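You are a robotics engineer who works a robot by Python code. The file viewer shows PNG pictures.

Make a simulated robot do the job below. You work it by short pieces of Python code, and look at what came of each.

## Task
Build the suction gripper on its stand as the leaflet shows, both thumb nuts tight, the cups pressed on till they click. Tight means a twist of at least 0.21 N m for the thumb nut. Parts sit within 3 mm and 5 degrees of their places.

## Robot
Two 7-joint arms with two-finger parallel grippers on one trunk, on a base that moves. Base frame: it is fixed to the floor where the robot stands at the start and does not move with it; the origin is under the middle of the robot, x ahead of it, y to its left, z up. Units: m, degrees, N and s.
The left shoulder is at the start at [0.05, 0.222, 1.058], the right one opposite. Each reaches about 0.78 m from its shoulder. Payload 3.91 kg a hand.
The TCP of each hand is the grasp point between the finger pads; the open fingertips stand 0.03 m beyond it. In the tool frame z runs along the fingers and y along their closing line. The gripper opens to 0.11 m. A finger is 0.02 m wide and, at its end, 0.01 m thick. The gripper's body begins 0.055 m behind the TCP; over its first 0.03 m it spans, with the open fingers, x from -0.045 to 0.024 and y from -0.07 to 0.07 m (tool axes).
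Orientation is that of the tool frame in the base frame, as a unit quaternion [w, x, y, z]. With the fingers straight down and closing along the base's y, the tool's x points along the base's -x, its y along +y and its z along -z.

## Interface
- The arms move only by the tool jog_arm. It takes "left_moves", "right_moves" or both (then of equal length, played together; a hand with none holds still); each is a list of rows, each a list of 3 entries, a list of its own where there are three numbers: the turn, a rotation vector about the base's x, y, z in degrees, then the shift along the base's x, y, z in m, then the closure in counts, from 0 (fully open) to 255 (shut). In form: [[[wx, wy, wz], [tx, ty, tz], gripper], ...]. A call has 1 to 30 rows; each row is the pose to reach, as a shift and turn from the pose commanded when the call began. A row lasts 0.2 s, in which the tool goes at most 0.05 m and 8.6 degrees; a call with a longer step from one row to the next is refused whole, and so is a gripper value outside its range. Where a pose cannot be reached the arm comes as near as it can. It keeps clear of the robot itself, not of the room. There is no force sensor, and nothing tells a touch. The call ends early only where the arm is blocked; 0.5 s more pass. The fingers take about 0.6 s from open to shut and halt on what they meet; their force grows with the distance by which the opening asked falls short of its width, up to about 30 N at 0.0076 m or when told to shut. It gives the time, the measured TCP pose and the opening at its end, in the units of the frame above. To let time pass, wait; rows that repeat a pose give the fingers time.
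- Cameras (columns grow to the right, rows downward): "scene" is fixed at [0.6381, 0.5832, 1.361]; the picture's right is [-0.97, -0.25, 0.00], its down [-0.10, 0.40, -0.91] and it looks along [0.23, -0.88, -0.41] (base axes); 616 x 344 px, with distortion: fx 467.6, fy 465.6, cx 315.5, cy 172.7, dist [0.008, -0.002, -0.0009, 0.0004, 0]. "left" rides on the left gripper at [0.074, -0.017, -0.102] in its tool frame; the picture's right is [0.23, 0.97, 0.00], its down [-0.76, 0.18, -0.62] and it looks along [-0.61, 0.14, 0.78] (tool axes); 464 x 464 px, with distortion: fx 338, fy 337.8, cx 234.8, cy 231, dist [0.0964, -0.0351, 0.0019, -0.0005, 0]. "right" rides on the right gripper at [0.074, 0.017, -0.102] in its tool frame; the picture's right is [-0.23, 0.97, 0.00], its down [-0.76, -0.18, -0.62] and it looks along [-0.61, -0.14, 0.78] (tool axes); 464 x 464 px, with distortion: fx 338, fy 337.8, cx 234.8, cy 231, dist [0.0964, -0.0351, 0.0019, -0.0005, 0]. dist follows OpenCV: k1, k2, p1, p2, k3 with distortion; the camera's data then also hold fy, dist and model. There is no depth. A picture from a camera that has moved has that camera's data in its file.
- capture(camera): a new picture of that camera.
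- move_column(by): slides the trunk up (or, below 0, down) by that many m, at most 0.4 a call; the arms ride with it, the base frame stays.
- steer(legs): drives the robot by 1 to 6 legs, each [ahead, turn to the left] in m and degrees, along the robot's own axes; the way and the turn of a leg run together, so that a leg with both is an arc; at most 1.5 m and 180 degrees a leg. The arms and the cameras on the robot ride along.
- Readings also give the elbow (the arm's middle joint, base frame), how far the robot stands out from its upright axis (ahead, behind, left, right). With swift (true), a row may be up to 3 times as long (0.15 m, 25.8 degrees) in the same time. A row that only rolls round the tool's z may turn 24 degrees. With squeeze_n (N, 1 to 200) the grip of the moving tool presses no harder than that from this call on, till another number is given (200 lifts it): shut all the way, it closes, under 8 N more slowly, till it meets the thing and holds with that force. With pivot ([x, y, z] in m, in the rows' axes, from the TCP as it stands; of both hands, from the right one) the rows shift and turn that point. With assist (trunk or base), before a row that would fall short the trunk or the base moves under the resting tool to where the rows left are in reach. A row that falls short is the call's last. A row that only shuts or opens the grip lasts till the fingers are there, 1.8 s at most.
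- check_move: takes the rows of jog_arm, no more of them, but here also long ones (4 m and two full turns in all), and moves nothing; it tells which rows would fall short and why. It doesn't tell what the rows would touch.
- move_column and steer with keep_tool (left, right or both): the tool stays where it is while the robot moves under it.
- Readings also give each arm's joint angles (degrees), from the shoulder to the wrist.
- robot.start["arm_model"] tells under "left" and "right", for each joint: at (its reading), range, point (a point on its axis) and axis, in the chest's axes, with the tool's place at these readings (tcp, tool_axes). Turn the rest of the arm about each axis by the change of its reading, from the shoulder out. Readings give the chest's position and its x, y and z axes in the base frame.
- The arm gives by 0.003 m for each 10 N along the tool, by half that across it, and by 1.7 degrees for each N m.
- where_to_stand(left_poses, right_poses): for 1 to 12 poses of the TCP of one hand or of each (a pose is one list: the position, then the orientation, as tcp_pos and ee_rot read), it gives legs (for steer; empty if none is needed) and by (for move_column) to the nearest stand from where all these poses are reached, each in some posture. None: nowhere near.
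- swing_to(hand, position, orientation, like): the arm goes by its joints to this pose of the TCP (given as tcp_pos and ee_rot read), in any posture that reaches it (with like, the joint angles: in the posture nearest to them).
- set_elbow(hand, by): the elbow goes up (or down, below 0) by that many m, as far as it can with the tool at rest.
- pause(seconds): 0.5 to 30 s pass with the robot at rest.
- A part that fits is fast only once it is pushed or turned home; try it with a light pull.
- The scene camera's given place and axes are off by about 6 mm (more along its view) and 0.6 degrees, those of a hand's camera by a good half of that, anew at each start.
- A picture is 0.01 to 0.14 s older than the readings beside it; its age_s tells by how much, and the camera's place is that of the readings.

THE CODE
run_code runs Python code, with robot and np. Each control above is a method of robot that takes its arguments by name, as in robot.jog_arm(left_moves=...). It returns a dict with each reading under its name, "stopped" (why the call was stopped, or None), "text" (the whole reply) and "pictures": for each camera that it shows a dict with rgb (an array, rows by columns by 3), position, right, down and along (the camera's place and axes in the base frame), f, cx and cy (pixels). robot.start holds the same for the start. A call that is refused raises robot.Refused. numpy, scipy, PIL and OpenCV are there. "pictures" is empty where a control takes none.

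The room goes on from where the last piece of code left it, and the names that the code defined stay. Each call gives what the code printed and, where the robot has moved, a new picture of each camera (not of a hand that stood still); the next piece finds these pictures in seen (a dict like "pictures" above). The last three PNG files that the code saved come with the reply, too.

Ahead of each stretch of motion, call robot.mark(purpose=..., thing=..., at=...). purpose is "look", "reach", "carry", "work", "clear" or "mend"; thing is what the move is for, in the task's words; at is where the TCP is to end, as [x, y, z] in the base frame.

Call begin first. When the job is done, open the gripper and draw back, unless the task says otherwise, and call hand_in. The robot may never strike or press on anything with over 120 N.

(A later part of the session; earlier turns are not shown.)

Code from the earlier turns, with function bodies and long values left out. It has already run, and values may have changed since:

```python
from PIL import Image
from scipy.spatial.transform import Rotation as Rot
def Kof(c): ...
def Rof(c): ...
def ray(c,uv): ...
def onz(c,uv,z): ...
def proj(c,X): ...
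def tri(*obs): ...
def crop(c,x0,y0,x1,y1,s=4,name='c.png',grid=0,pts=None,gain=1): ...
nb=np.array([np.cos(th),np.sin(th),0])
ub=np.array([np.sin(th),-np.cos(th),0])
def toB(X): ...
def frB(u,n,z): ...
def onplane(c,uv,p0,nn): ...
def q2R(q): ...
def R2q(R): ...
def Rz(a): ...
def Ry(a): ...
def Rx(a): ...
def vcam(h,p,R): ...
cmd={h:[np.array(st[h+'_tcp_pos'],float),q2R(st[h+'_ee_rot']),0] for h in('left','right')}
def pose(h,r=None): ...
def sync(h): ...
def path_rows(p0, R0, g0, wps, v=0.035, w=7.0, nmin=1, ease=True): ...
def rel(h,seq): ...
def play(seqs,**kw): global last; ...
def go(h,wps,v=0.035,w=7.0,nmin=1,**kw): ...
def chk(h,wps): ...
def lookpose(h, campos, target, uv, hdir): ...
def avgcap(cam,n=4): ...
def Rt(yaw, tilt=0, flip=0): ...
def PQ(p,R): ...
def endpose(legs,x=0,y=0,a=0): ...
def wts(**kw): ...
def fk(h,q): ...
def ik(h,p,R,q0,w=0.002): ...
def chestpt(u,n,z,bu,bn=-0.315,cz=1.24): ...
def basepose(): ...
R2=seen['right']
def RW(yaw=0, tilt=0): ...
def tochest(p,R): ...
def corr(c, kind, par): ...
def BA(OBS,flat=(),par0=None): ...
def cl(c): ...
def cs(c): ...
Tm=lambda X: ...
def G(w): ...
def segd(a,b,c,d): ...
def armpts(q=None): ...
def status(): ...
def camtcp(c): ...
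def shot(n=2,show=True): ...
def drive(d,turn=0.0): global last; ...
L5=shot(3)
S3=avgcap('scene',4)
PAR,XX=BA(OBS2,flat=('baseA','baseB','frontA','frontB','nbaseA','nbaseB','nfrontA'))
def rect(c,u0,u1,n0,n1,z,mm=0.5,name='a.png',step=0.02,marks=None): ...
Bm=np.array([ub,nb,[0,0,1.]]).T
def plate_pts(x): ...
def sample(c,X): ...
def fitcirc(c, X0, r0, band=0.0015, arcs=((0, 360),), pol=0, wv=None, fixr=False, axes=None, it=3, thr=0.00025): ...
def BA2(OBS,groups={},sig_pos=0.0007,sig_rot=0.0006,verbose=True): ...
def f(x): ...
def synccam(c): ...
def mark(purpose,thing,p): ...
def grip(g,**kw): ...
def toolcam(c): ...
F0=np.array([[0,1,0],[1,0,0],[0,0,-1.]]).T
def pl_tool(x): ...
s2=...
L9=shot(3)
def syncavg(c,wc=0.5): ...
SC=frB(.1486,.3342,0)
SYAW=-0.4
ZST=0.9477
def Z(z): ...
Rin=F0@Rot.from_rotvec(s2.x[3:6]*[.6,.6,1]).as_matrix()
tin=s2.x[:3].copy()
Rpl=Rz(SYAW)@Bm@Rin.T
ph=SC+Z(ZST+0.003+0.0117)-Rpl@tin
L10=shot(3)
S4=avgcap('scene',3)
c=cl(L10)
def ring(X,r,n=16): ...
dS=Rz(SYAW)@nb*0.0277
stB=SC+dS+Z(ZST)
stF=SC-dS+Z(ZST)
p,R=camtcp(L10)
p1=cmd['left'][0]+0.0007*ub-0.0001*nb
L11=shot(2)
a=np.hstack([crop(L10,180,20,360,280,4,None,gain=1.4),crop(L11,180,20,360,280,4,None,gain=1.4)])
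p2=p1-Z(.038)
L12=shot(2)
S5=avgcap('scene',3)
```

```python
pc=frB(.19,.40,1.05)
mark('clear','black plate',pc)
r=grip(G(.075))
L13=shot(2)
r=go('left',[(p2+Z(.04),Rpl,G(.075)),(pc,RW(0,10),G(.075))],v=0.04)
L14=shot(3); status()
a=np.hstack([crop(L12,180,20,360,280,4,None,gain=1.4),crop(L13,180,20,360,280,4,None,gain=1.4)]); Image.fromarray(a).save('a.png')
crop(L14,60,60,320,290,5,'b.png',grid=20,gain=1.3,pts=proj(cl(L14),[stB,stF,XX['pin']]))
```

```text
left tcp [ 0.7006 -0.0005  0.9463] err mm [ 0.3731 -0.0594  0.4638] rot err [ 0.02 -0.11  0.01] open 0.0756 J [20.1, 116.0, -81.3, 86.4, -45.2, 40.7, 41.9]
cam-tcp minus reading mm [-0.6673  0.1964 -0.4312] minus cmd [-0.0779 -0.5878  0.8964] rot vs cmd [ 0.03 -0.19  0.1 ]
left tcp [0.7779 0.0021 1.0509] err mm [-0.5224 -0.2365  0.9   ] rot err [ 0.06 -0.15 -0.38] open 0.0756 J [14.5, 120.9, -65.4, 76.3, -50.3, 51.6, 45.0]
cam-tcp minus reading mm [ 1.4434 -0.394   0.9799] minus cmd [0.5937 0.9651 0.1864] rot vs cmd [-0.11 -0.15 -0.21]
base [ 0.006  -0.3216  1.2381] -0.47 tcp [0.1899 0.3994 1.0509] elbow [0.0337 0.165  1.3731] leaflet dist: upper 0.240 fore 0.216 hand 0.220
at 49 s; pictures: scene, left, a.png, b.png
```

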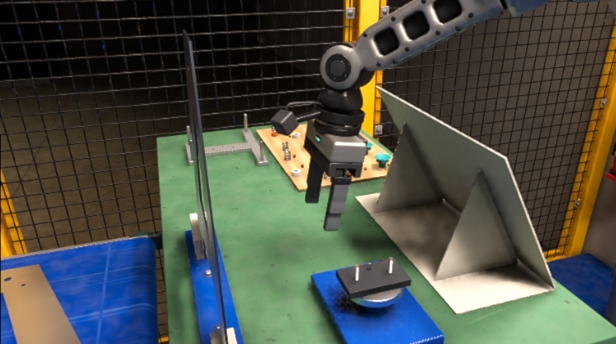

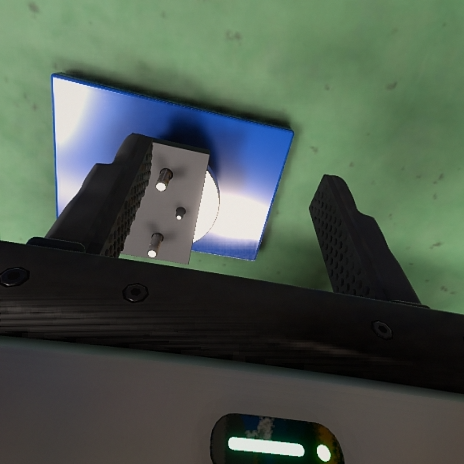

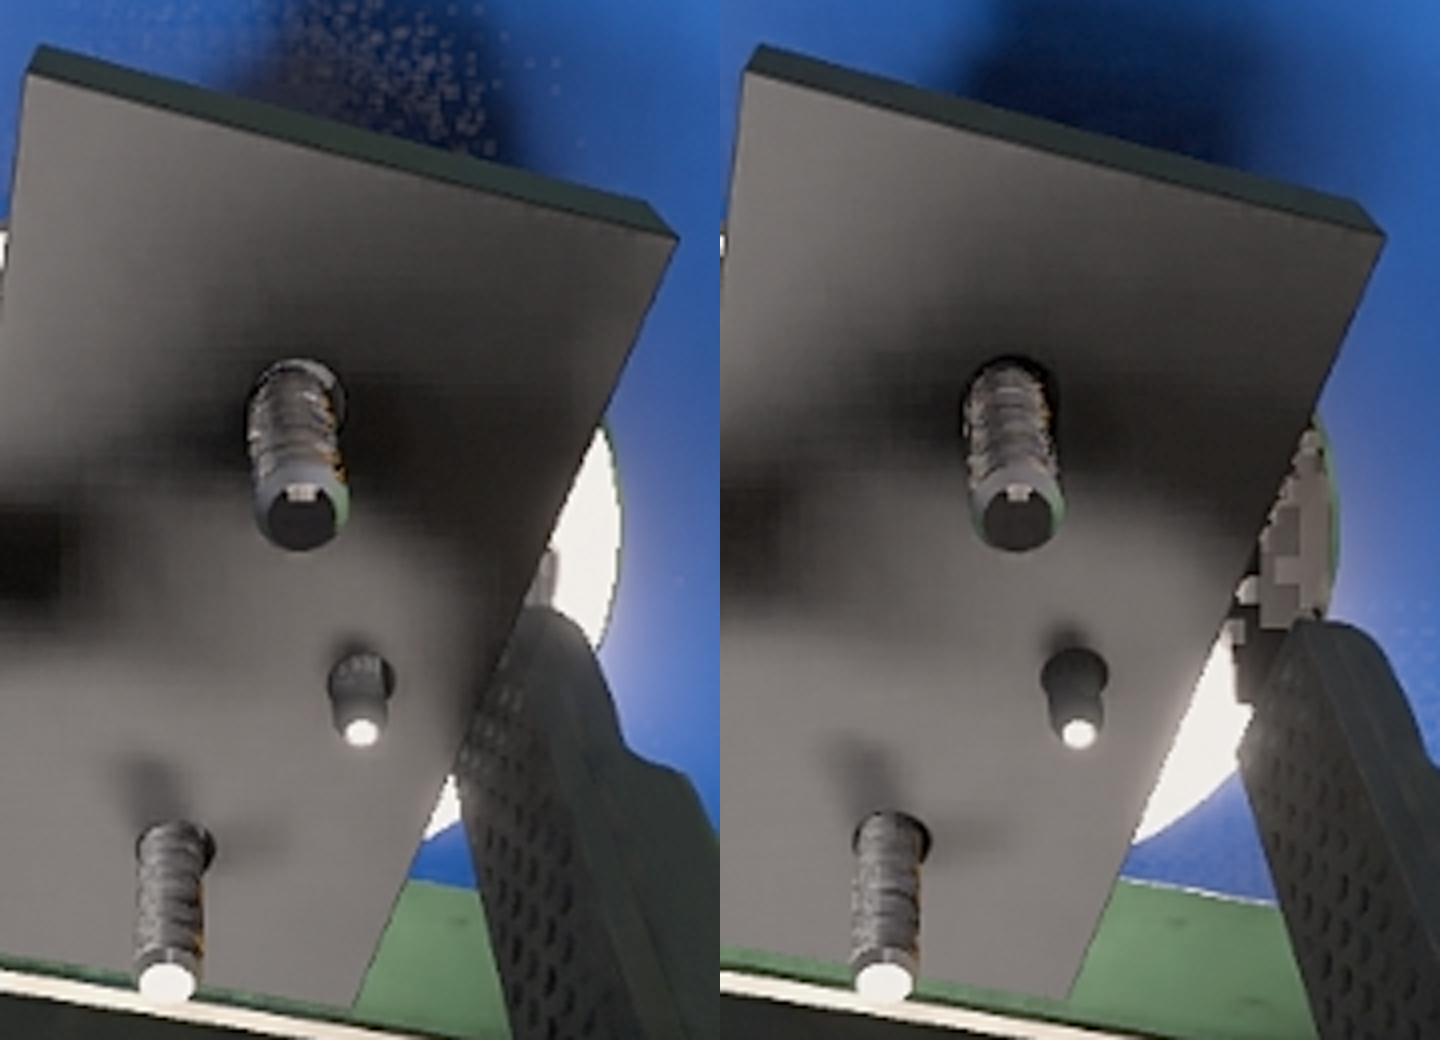

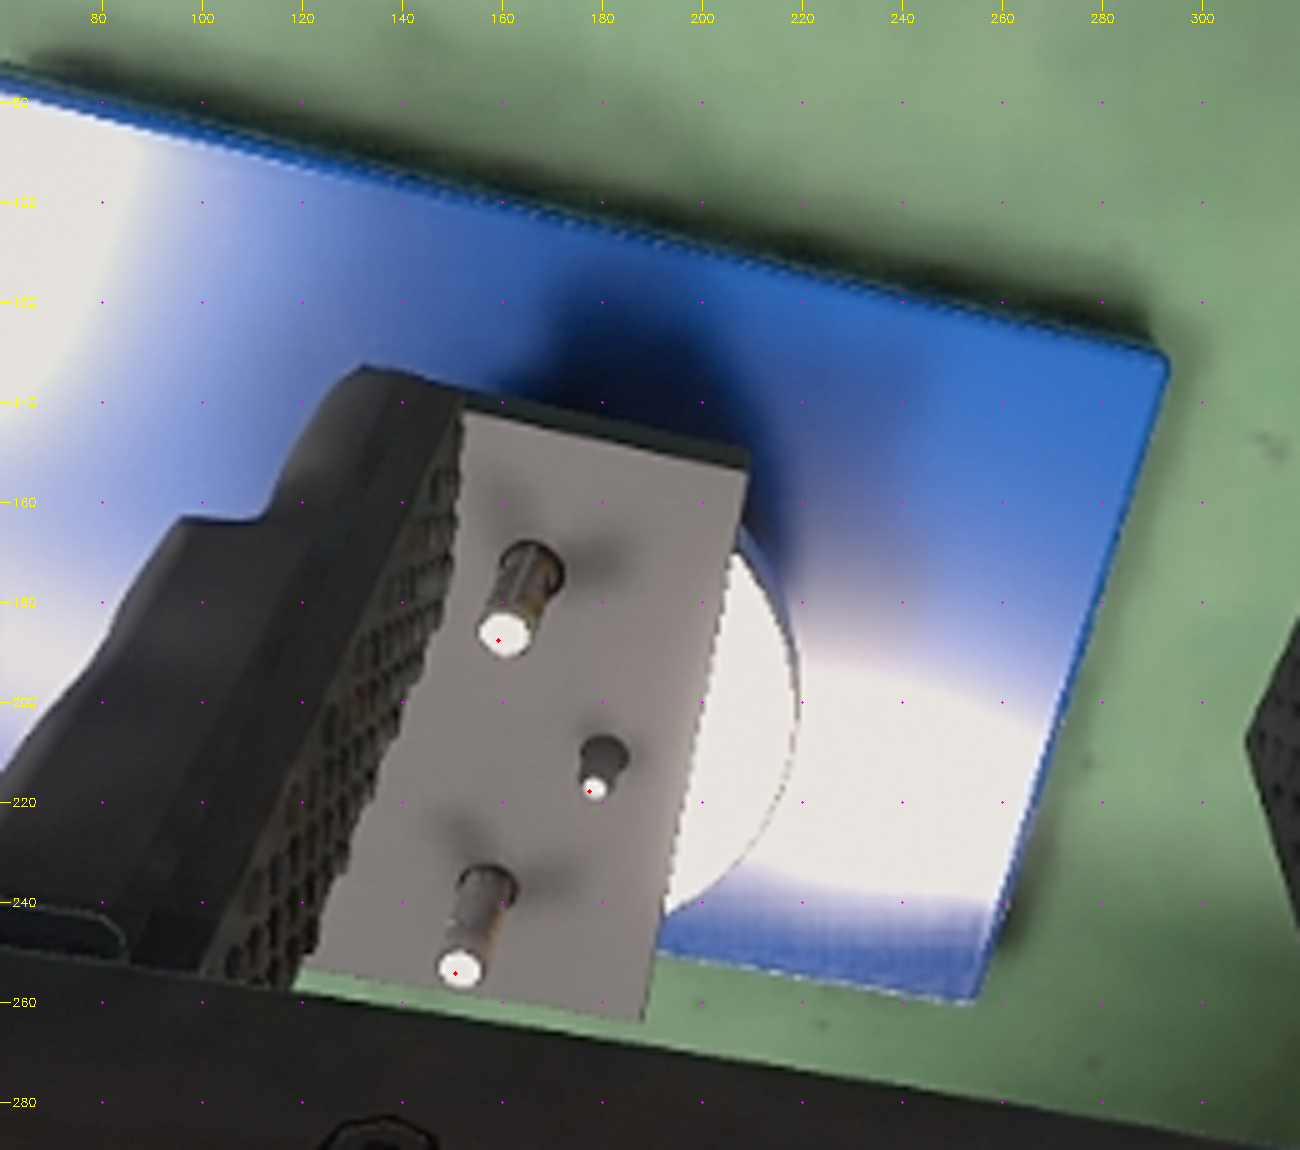

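```python
def drive_to(u,n=-0.322):
    cp,hd,_,_=basepose(); d=u-cp[0]
    want=np.clip(np.degrees(np.arctan((n-cp[1])/d)) if abs(d)>0.1 else 0,-1,1)
    t=float(np.clip(1.2*(0.5*want-hd),-1.5,1.5))
    drive(d,round(t,1) if abs(t)>0.25 else 0.0)
mark('reach','frame',frB(.908,.435,.888))
drive_to(0.70)
L15=shot(3); R3=robot.capture(camera='right')['pictures']['right']
crop(L15,0,0,464,310,3.5,'a.png',grid=20)
```

```text
carried cmd minus reading mm [-0.4848 -0.5587  1.2466]
base [ 0.694  -0.3254  1.2393] 0.09 tcp [0.8706 0.3987 1.0499] elbow [0.7169 0.1615 1.3743] leaflet dist: upper 0.312 fore 0.328 hand 0.417
cam-tcp minus reading mm [-0.7137 -0.8895  0.5598] minus cmd [-0.5123  0.9585 -1.9249] rot vs cmd [-0.14 -0.13 -0.21]
at 53 s; pictures: scene, right, left, a.png
```

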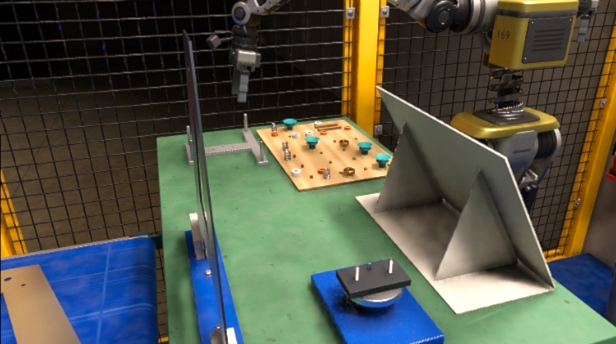

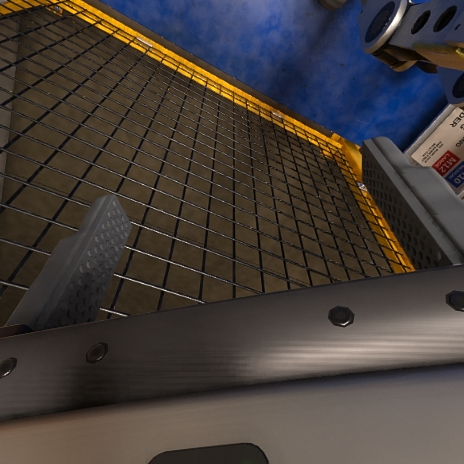

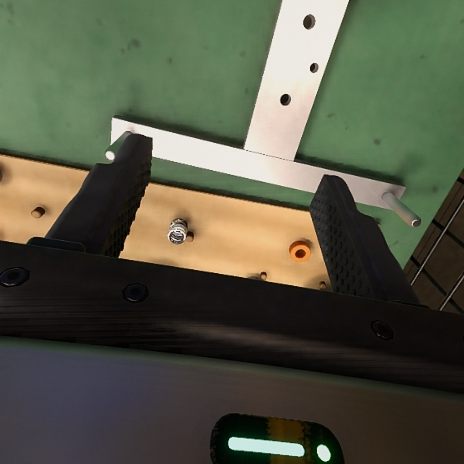

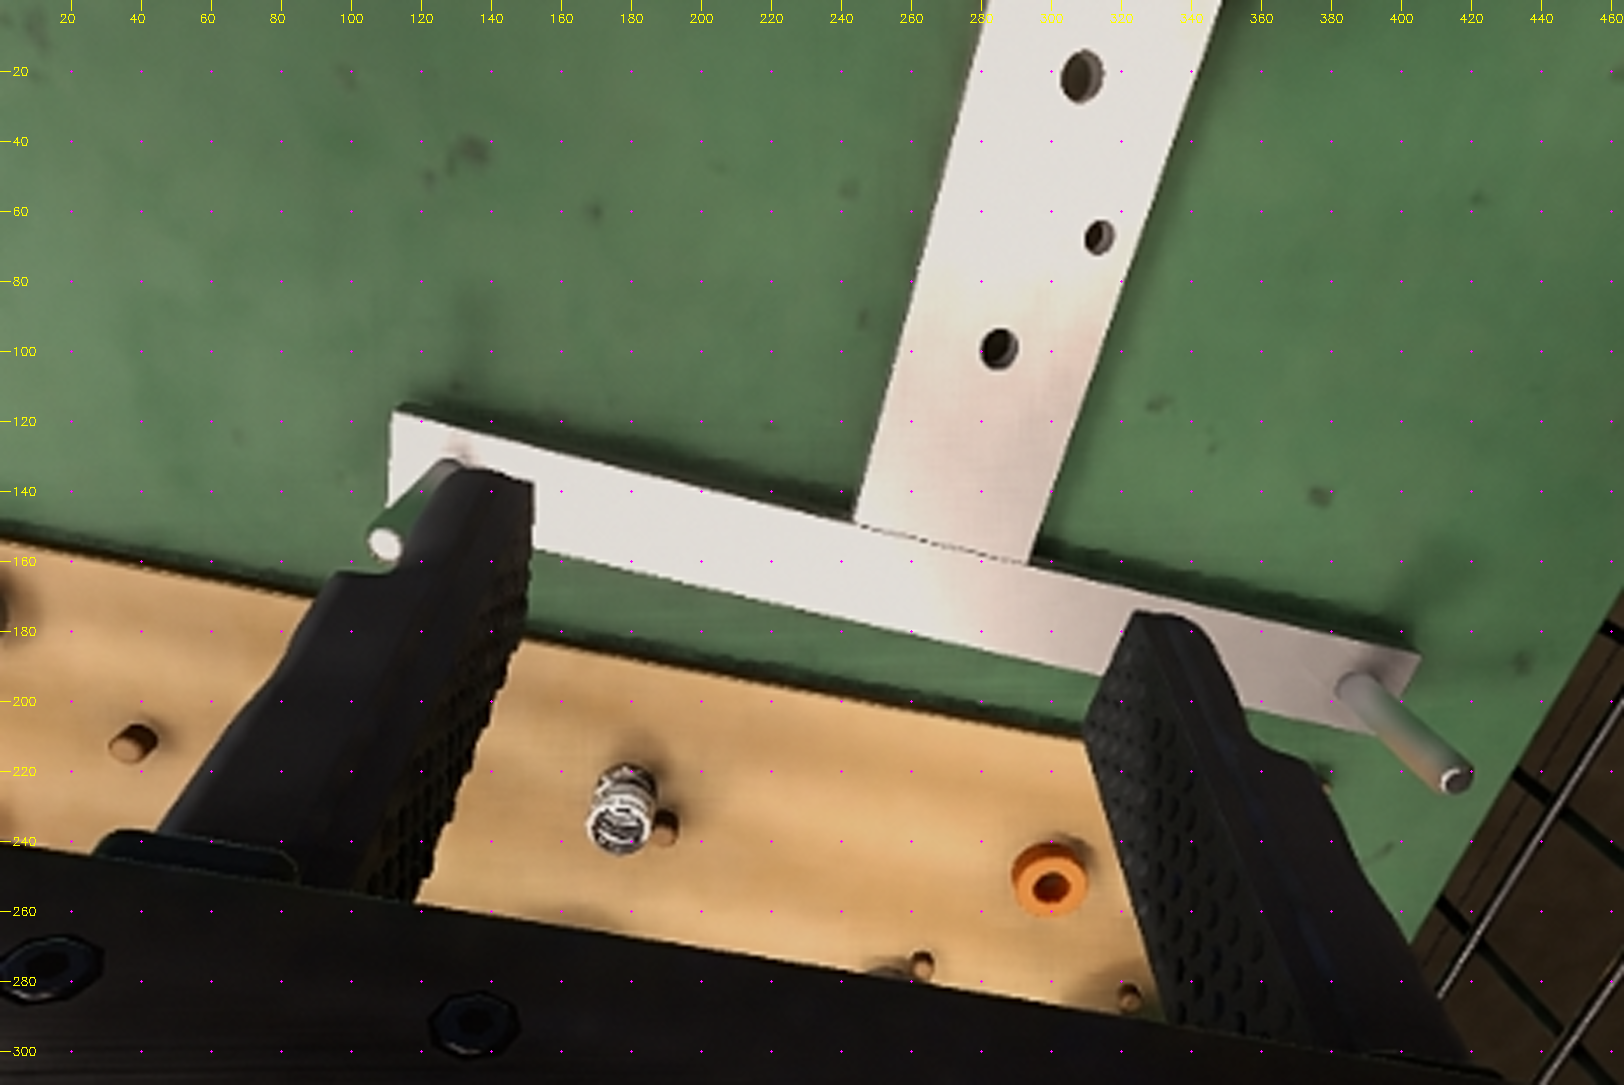

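```python
c=cl(L15); c5=cl(L5)
print('tri',[ (toB(a[0]),a[1]) for a in (tri((c,(285.2,99.3)),(c5,(431.7,27.8))),tri((c,(111.7,117)),(c5,(250,53))),tri((c,(293.5,160.7)),(c5,(423.7,96))),tri((c,(109.7,155)),(c5,(266.5,93.5))))])
for z in (0.863,0.865):
    H={}
    for k,r0,uv in (('hB',.00475,(308.8,21.3)),('hF',.00475,(285.2,99.3)),('hP',.0036,(313.7,67.3))):
        o=fitcirc(c,onz(c,uv,z),r0,band=.0008,pol=1); H[k]=o['X']; print(k,toB(o['X']),o['r']*2e3,o['inl'])
    print(np.linalg.norm(H['hB']-H['hF']),[toB(onz(c,uv,z)) for uv in [(111.7,117),(405.5,186.7),(243.3,149),(293.5,160.7),(281.5,0),(348.3,0)]])
print('post FR tip',toB(onz(c,(415.3,222.3),0.915)),'FL',toB(onz(c,(109.7,155),0.915)))
for uv in [(187.7,126),(190.5,140),(245,114)]: print(toB(onz(cs(S3),uv,0.915)))
print('fence',tri((R2,(205,243)),(R3,(278,115))),toB(tri((R2,(205,243)),(R3,(278,115)))[0]),toB(tri((R2,(205,243)),(R3,(146,44)))[0]))
r=chk('left',[(frB(.908,.435,.93),RW(-1,10),G(.07)),(frB(.908,.435,.886),RW(-1,10),G(.07))])
```

```text
tri [(array([0.9154, 0.4231, 0.8563]), [0.0009, 0.0009]), (array([0.774 , 0.3758, 0.8573]), [0.0008, 0.0008]), (array([0.9384, 0.3742, 0.8593]), [0.0008, 0.0008]), (array([0.7883, 0.3632, 0.9149]), [0.0008, 0.0008])]
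hB [0.915 0.478 0.863] 9.108043464151043 0.9444444444444444
hF [0.9141 0.4228 0.863 ] 9.063731462138577 1.0
hP [0.9293 0.4502 0.863 ] 6.834009230077994 1.0
0.055185091740424685 [array([0.7755, 0.3765, 0.863 ]), array([1.0504, 0.3719, 0.863 ]), array([0.8897, 0.375 , 0.863 ]), array([0.9376, 0.3743, 0.863 ]), array([0.8911, 0.4858, 0.863 ]), array([0.9388, 0.4964, 0.863 ])]
hB [0.9146 0.4778 0.865 ] 9.0460414537307 0.9305555555555556
hF [0.9137 0.423  0.865 ] 9.002243509961312 1.0
hP [0.9288 0.4502 0.865 ] 6.790708405275738 1.0
0.05482586800947267 [array([0.776, 0.377, 0.865]), array([1.0491, 0.3724, 0.865 ]), array([0.8895, 0.3755, 0.865 ]), array([0.937 , 0.3748, 0.865 ]), array([0.8908, 0.4856, 0.865 ]), array([0.9382, 0.4961, 0.865 ])]
post FR tip [1.0393 0.3582 0.915 ] FL [0.7884 0.3624 0.915 ]
[0.9829 0.5389 0.915 ]
[0.8604 0.5419 0.915 ]
[1.0429 0.3577 0.915 ]
fence (array([ 0.5977, -1.2283, -0.0097]), [0.0033, 0.0033]) [ 1.1165 -0.4299 -0.0097] [ 0.8597 -0.7089  0.4926]
every row is in reach
at 53 s; pictures: scene
```

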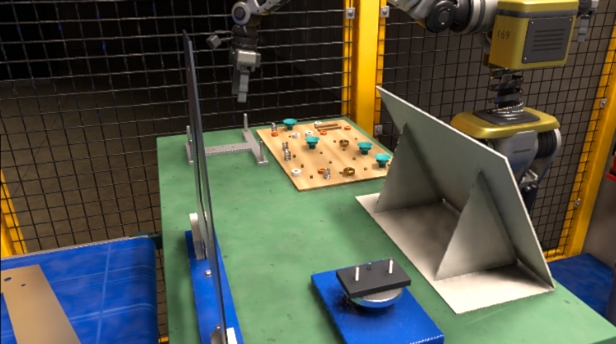

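```python
syncavg(L15)
Rf=RW(-1,10)
r=go('left',[(frB(.9145,.429,.925),Rf,G(.066))],v=0.04)
L16=shot(3); status()
c2=cl(L16); H2={}
for k,r0 in (('hB',.0046),('hF',.0046),('hP',.0035)):
    o=fitcirc(c2,onz(c,proj(c,H[k])[0],0.861),r0,band=.0015,pol=1); H2[k]=o['X']; print(k,toB(o['X']),o['r']*2e3,o['inl'],toB(tri((c2,o['uv']),(c,proj(c,H[k])[0]))[0]))
print(np.linalg.norm(H2['hB']-H2['hF']))
crop(L16,0,0,464,310,3.5,'a.png',grid=20,pts=proj(c2,list(H2.values())))
```

```text
left tcp [ 1.2031 -0.5848  0.9247] err mm [ 0.6166  1.0076 -0.3   ] rot err [-0.07  0.06  0.04] open 0.0665 J [5.9, 94.2, -48.8, 52.9, -65.5, 52.9, 45.3]
cam-tcp minus reading mm [-0.885   0.1834 -0.4584] minus cmd [-0.0857  0.3418  0.0008] rot vs cmd [-0.26  0.    0.12]
base [ 0.6939 -0.3253  1.2393] 0.09 tcp [0.914  0.4301 0.9247] elbow [0.7555 0.1949 1.2475] leaflet dist: upper 0.271 fore 0.275 hand 0.460
hB [0.9162 0.4788 0.861 ] 9.227050779652378 1.0 [0.9168 0.4786 0.8547]
hF [0.9153 0.4233 0.861 ] 9.22486624846574 1.0 [0.9155 0.4221 0.8572]
hP [0.9305 0.4508 0.861 ] 7.002991363370227 1.0 [0.931  0.4501 0.8569]
0.055466204134631776
at 56 s; pictures: scene, left, a.png
```

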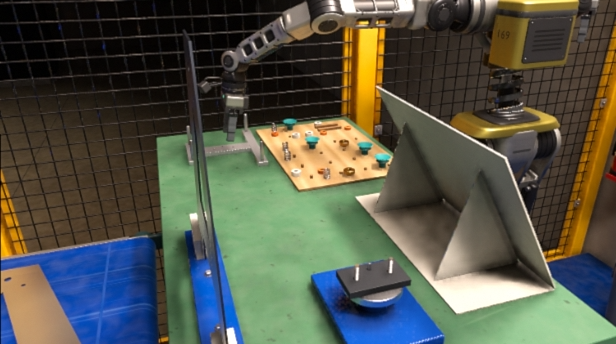

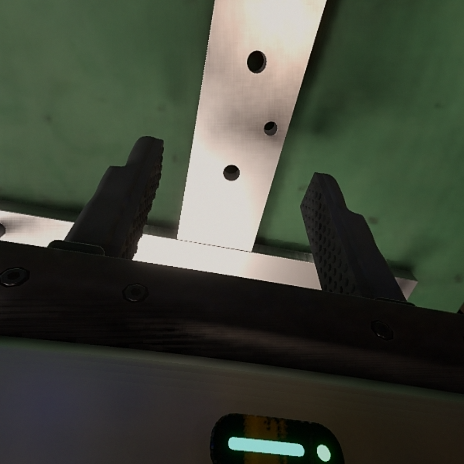

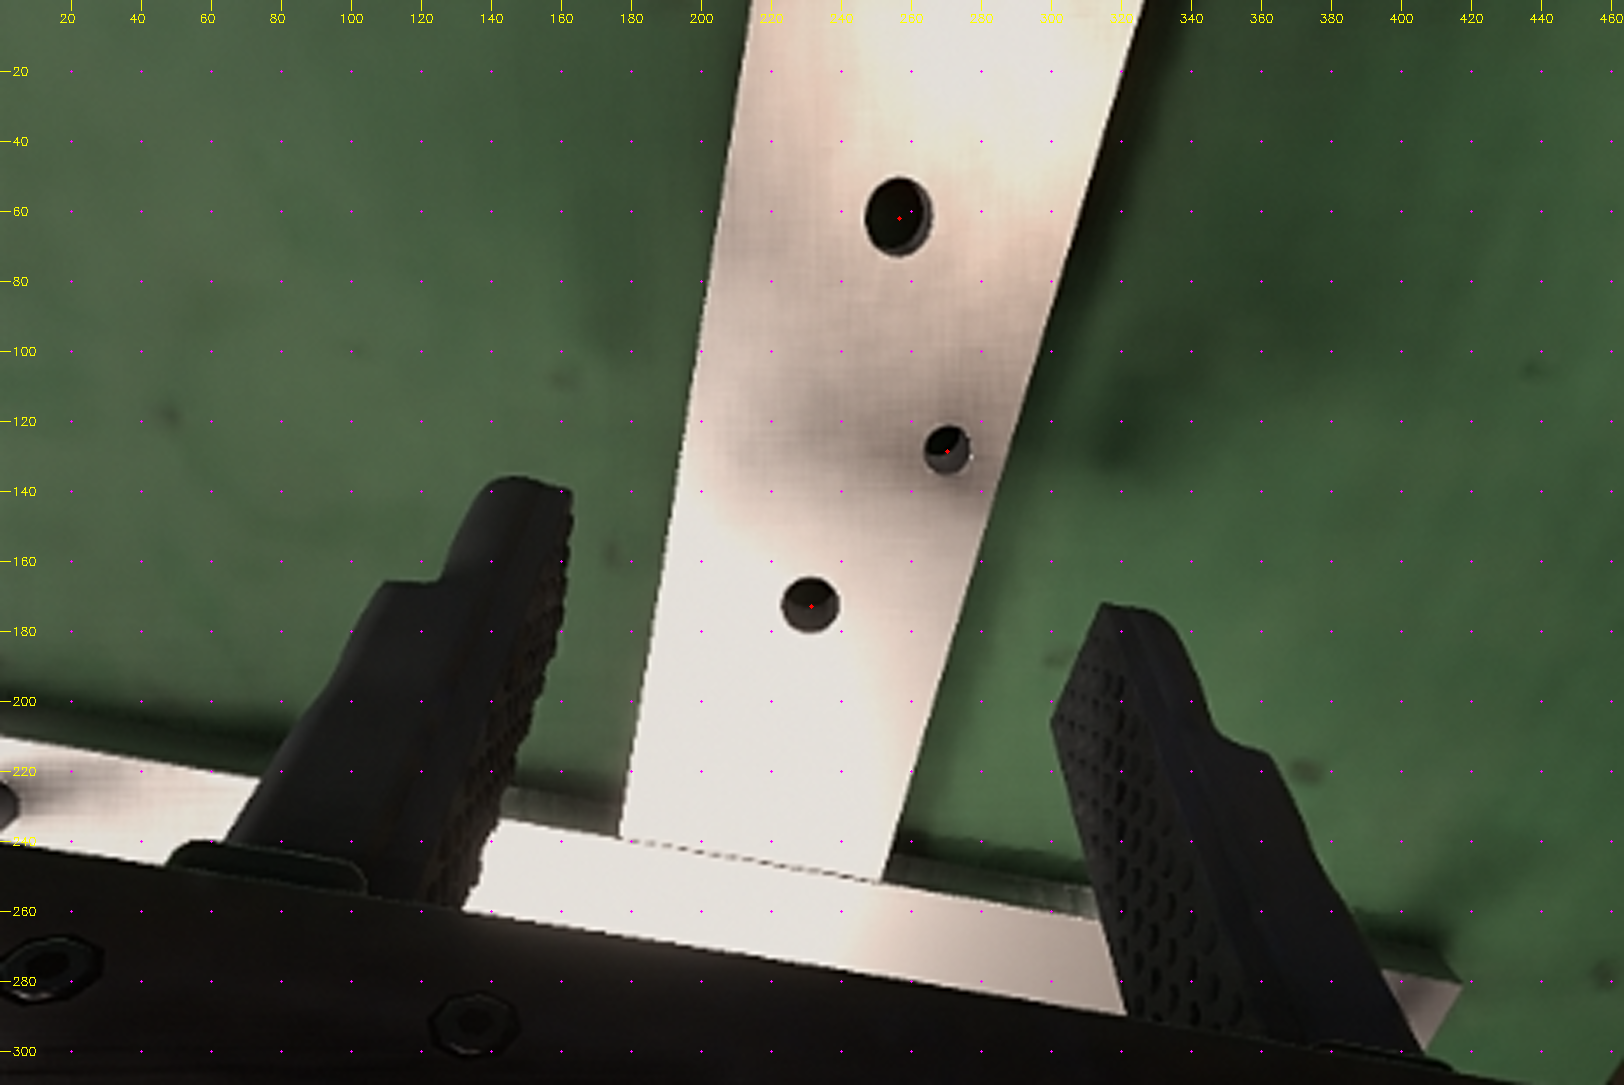

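```python
a=np.hstack([crop(c2,218,160,246,186,20,None,gain=1.6,pts=proj(c2,ring(H2['hF']-Z(.010),.00463,40))),crop(c2,218,160,246,186,20,None,gain=1.6,pts=proj(c2,ring(H2['hF']-Z(.012),.00463,40))),crop(c2,258,116,284,142,20,None,gain=1.6,pts=proj(c2,ring(H2['hP']-Z(.010),.0035,40)))]); Image.fromarray(a).save('a.png')
synccam(L16)
fc=(H2['hB']+H2['hF'])/2; dn=(H2['hB']-H2['hF']); dn/=np.linalg.norm(dn); fyaw=np.degrees(np.arctan2(dn[1],dn[0]))-33.5; print(fyaw)
Rf=RW(fyaw,10); pg=fc-0.0215*dn; pg[2]=0.883
r=go('left',[(pg,Rf,G(.060))],v=0.015)
L17=shot(2)
r=grip(255)
L18=shot(2); status()
a=np.hstack([crop(L17,130,0,370,280,3.5,None,gain=1.3),crop(L18,130,0,370,280,3.5,None,gain=1.3)]); Image.fromarray(a).save('b.png')
```

```text
-0.9364878668668055
left tcp [ 1.2024 -0.5853  0.8843] err mm [-1.0309  0.9389  1.3   ] rot err [ 0.5   0.23 -0.23] open 0.0611 J [7.5, 86.4, -46.4, 46.8, -72.4, 52.9, 45.1]
cam-tcp minus reading mm [0.0851 0.3792 1.4679] minus cmd [-0.5434  0.8077 -0.1321] rot vs cmd [0.25 0.09 0.  ]
left tcp [ 1.2039 -0.5863  0.8837] err mm [ 0.4691 -0.0611  0.7   ] rot err [ 0.49  0.22 -0.09] open 0.048 J [7.5, 86.3, -46.4, 46.8, -72.4, 52.8, 45.1]
cam-tcp minus reading mm [ 0.0324 -0.9403  0.9684] minus cmd [ 0.1297  0.8442 -0.2424] rot vs cmd [ 0.31  0.14 -0.02]
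base [ 0.6939 -0.3253  1.2393] 0.09 tcp [0.9157 0.4299 0.8837] elbow [0.7611 0.1931 1.2078] leaflet dist: upper 0.260 fore 0.263 hand 0.463
at 58 s; pictures: scene, left, a.png, b.png
```

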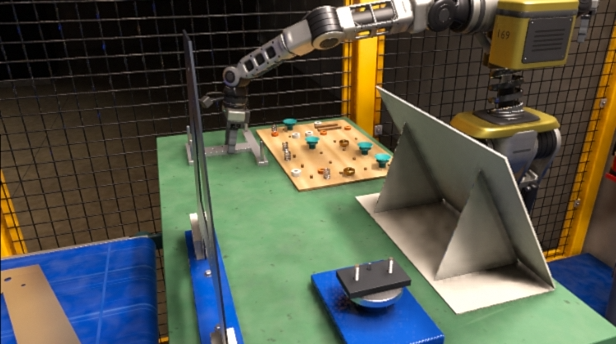

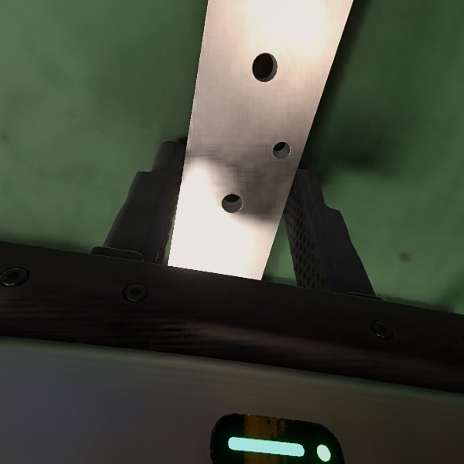

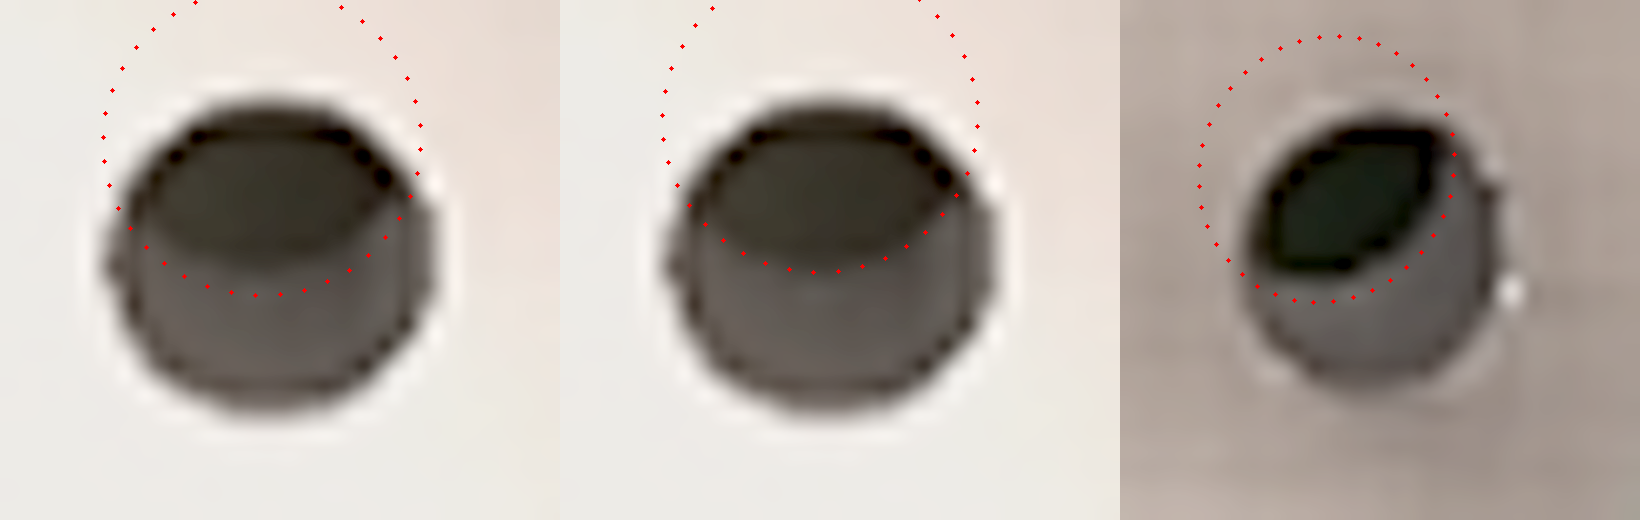

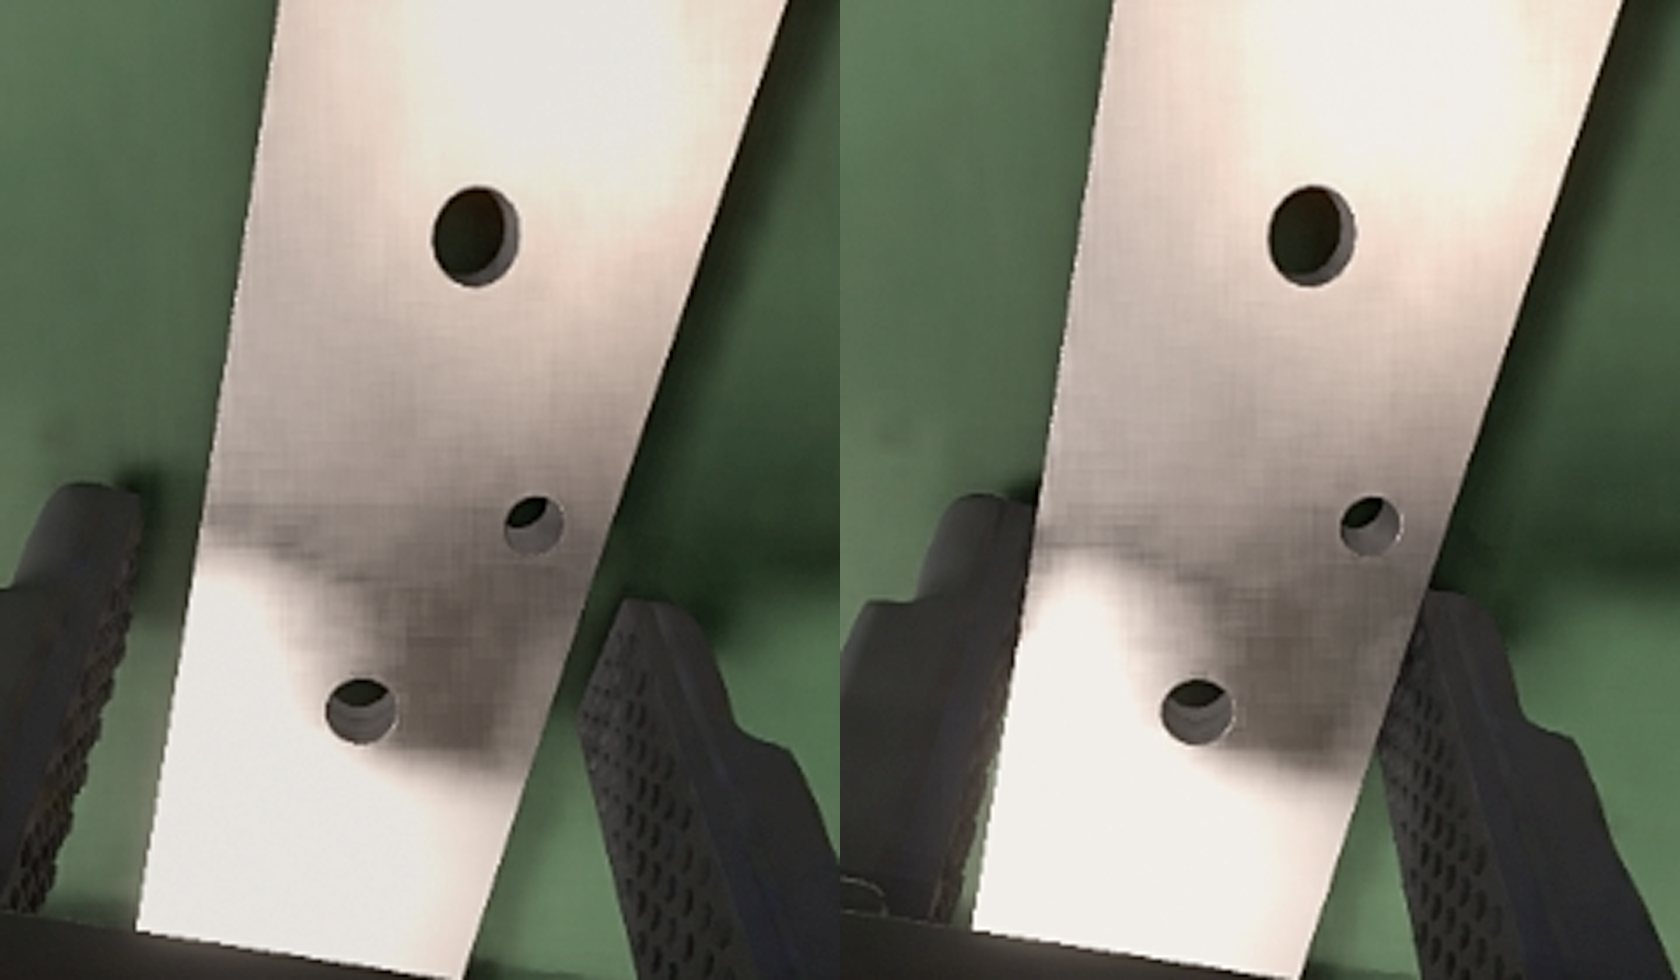

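```python
c=cl(L18); H3={}; UV18={}
for k,r0 in (('hB',.0046),('hF',.0046),('hP',.0035)):
    o=fitcirc(c,H2[k],r0,band=.0015,pol=1); H3[k]=o['X']; UV18[k]=o['uv']; print(k,toB(o['X']),o['r']*2e3,o['inl'],o['uv'])
print(np.linalg.norm(H3['hB']-H3['hF']))
mark('carry','frame',frB(.1486,.313,.957))
r=go('left',[(pg+Z(.07),Rf,255),(frB(.845,.335,1.04),Rf,255)],v=0.03)
L19=shot(3); status()
a=np.hstack([crop(L18,130,0,370,280,3.5,None,gain=1.3),crop(L19,130,0,370,280,3.5,None,gain=1.3,pts=list(UV18.values()))]); Image.fromarray(a).save('b.png')
```

```text
hB [0.9155 0.4803 0.861 ] 9.256177239405483 1.0 [264.3665  67.3477]
hF [0.9145 0.425  0.861 ] 9.210272050025088 0.9722222222222222 [231.4397 203.1663]
hP [0.9298 0.4524 0.861 ] 7.025814959752401 0.9166666666666666 [280.9332 150.0686]
0.05531506563357367
left tcp [ 1.0852 -0.5797  1.0409] err mm [-0.5385  0.0346  0.9   ] rot err [ 0.49  0.22 -0.09] open 0.048 J [14.0, 131.4, -71.8, 97.6, -50.8, 39.2, 50.5]
cam-tcp minus reading mm [ 1.3843 -0.0298  0.9056] minus cmd [0.7248 0.883  0.2507] rot vs cmd [0.26 0.08 0.09]
base [ 0.694  -0.325   1.2393] 0.09 tcp [0.8447 0.3346 1.0409] elbow [0.7052 0.1331 1.4178] leaflet dist: upper 0.332 fore 0.336 hand 0.363
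at 60 s; pictures: scene, left, b.png
```

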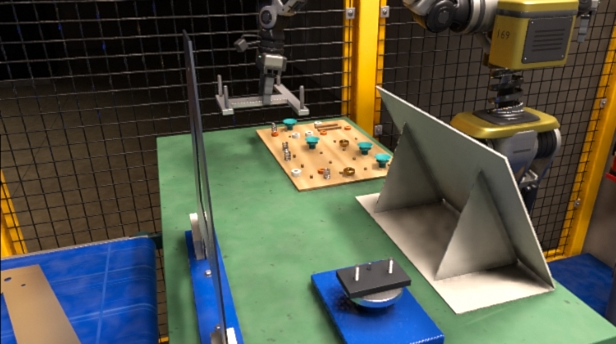

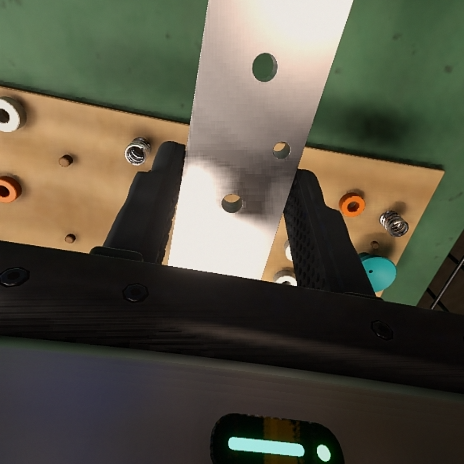

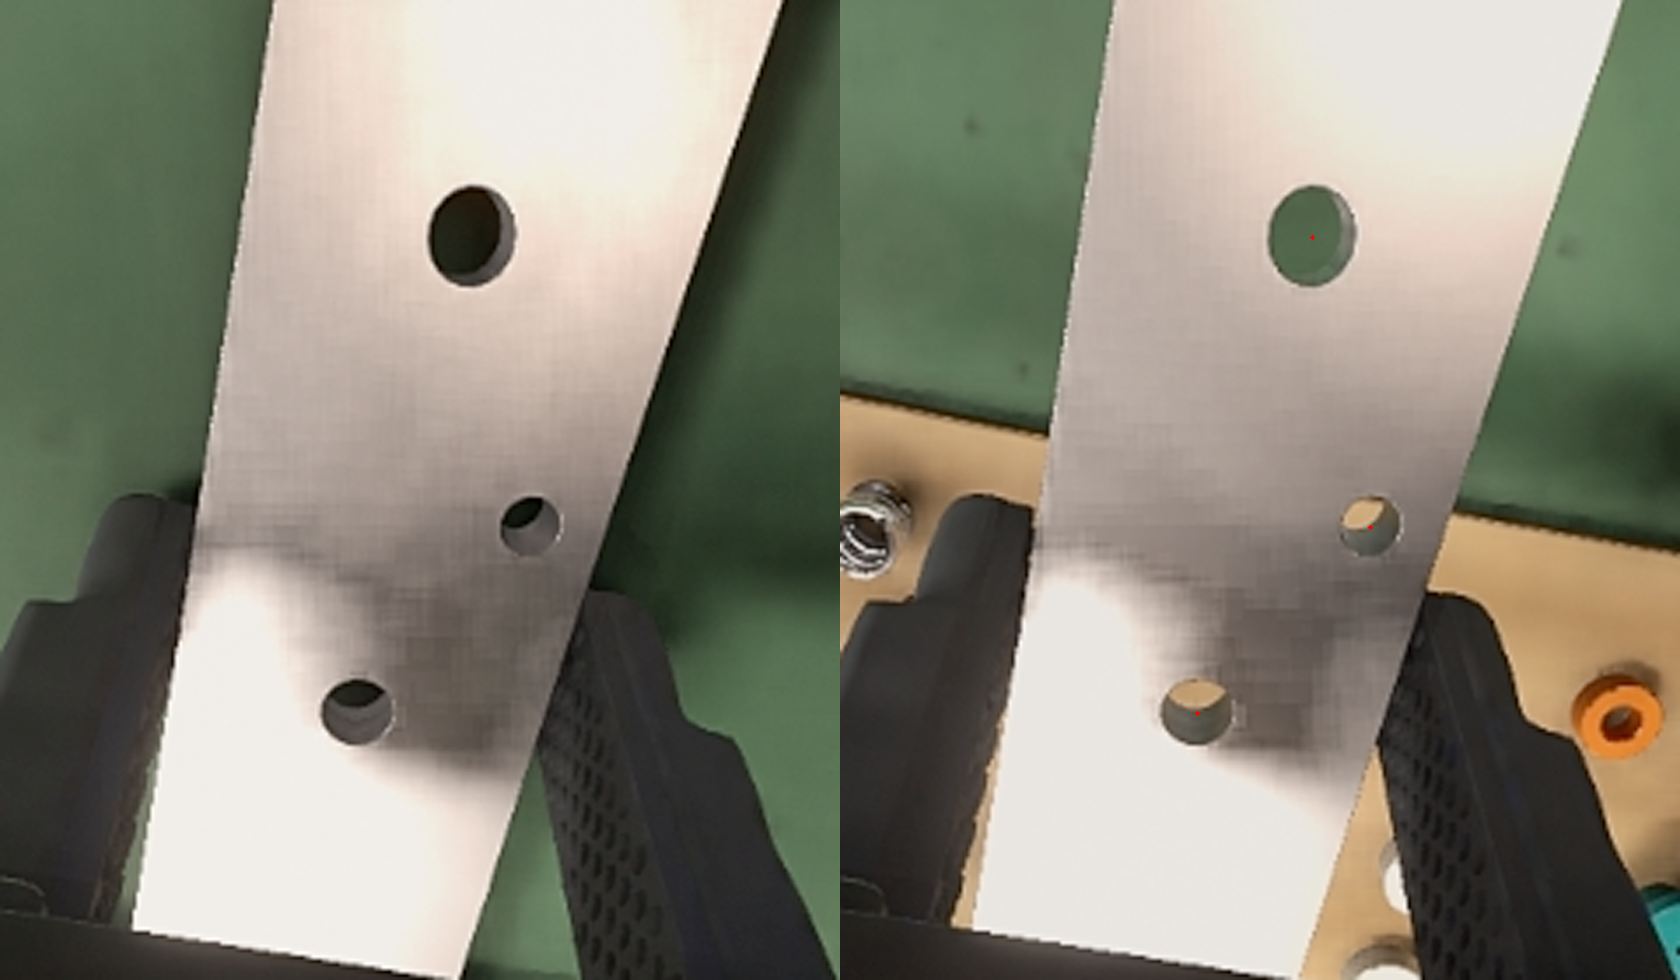

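```python
p18,R18=camtcp(L18)
fcen=(H3['hB']+H3['hF'])/2; dn=H3['hB']-H3['hF']; fy=np.degrees(np.arctan2(dn[1],dn[0]))-33.5
tinF=R18.T@(fcen-p18); RF=Rz(SYAW-fy)@R18; print(fy,tinF)
drive_to(0.0)
L20=shot(2); syncavg(L20)
SC=frB(.1489,.3342,0); stB=SC+dS+Z(ZST); stF=SC-dS+Z(ZST)
ph=SC+Z(ZST+0.003+0.012)-RF@tinF
r=go('left',[(ph+Z(.015),RF,255),(ph,RF,255)],v=0.025)
L21=shot(3); S6=avgcap('scene',3); status(); c=cl(L21)
a=np.hstack([crop(c,243,45,287,89,18,None,gain=1.3,grid=10,pts=proj(c,ring(stB,.003)+[stB])),crop(c,210,181,254,225,18,None,gain=1.3,grid=10,pts=proj(c,ring(stF,.003)+[stF]))]); Image.fromarray(a).save('b.png')
p,R=camtcp(L21); hb=p+R@R18.T@(H3['hB']-p18); hf=p+R@R18.T@(H3['hF']-p18); print(toB(hb),toB(hf),toB(stB),toB(stF))
crop(S6,290,205,460,320,8,'c.png',gain=1.2,pts=proj(cs(S6),[hb,hf,stB,stF]))
```

```text
-1.0975680703920716 [ 0.0184 -0.      0.0253]
carried cmd minus reading mm [-0.2043  1.816  -1.4469]
base [ 0.0011 -0.3216  1.2372] -0.54 tcp [0.1608 0.3359 1.0391] elbow [0.018  0.1369 1.4149] leaflet dist: upper 0.267 fore 0.178 hand 0.154
cam-tcp minus reading mm [-0.609  -2.0919 -0.1882] minus cmd [-1.4364 -0.3732  1.5391] rot vs cmd [ 0.26  0.14 -0.09]
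left tcp [ 0.6814 -0.0123  0.9857] err mm [-0.7252 -0.1463  1.2424] rot err [-0.02  0.12  0.03] open 0.048 J [8.1, 127.7, -74.0, 102.8, -54.6, 27.9, 57.9]
cam-tcp minus reading mm [ 0.8989 -0.7517 -0.7984] minus cmd [-0.5096  0.8902  2.1858] rot vs cmd [-0.21  0.03 -0.02]
base [ 0.0005 -0.3216  1.2392] -0.53 tcp [0.1487 0.311  0.9857] elbow [0.0368 0.1476 1.4049] leaflet dist: upper 0.260 fore 0.129 hand 0.122
[0.1481 0.3619 0.9648] [0.1477 0.3066 0.9649] [0.1491 0.3619 0.9477] [0.1487 0.3065 0.9477]
at 66 s; pictures: scene, right, left, b.png, c.png
```

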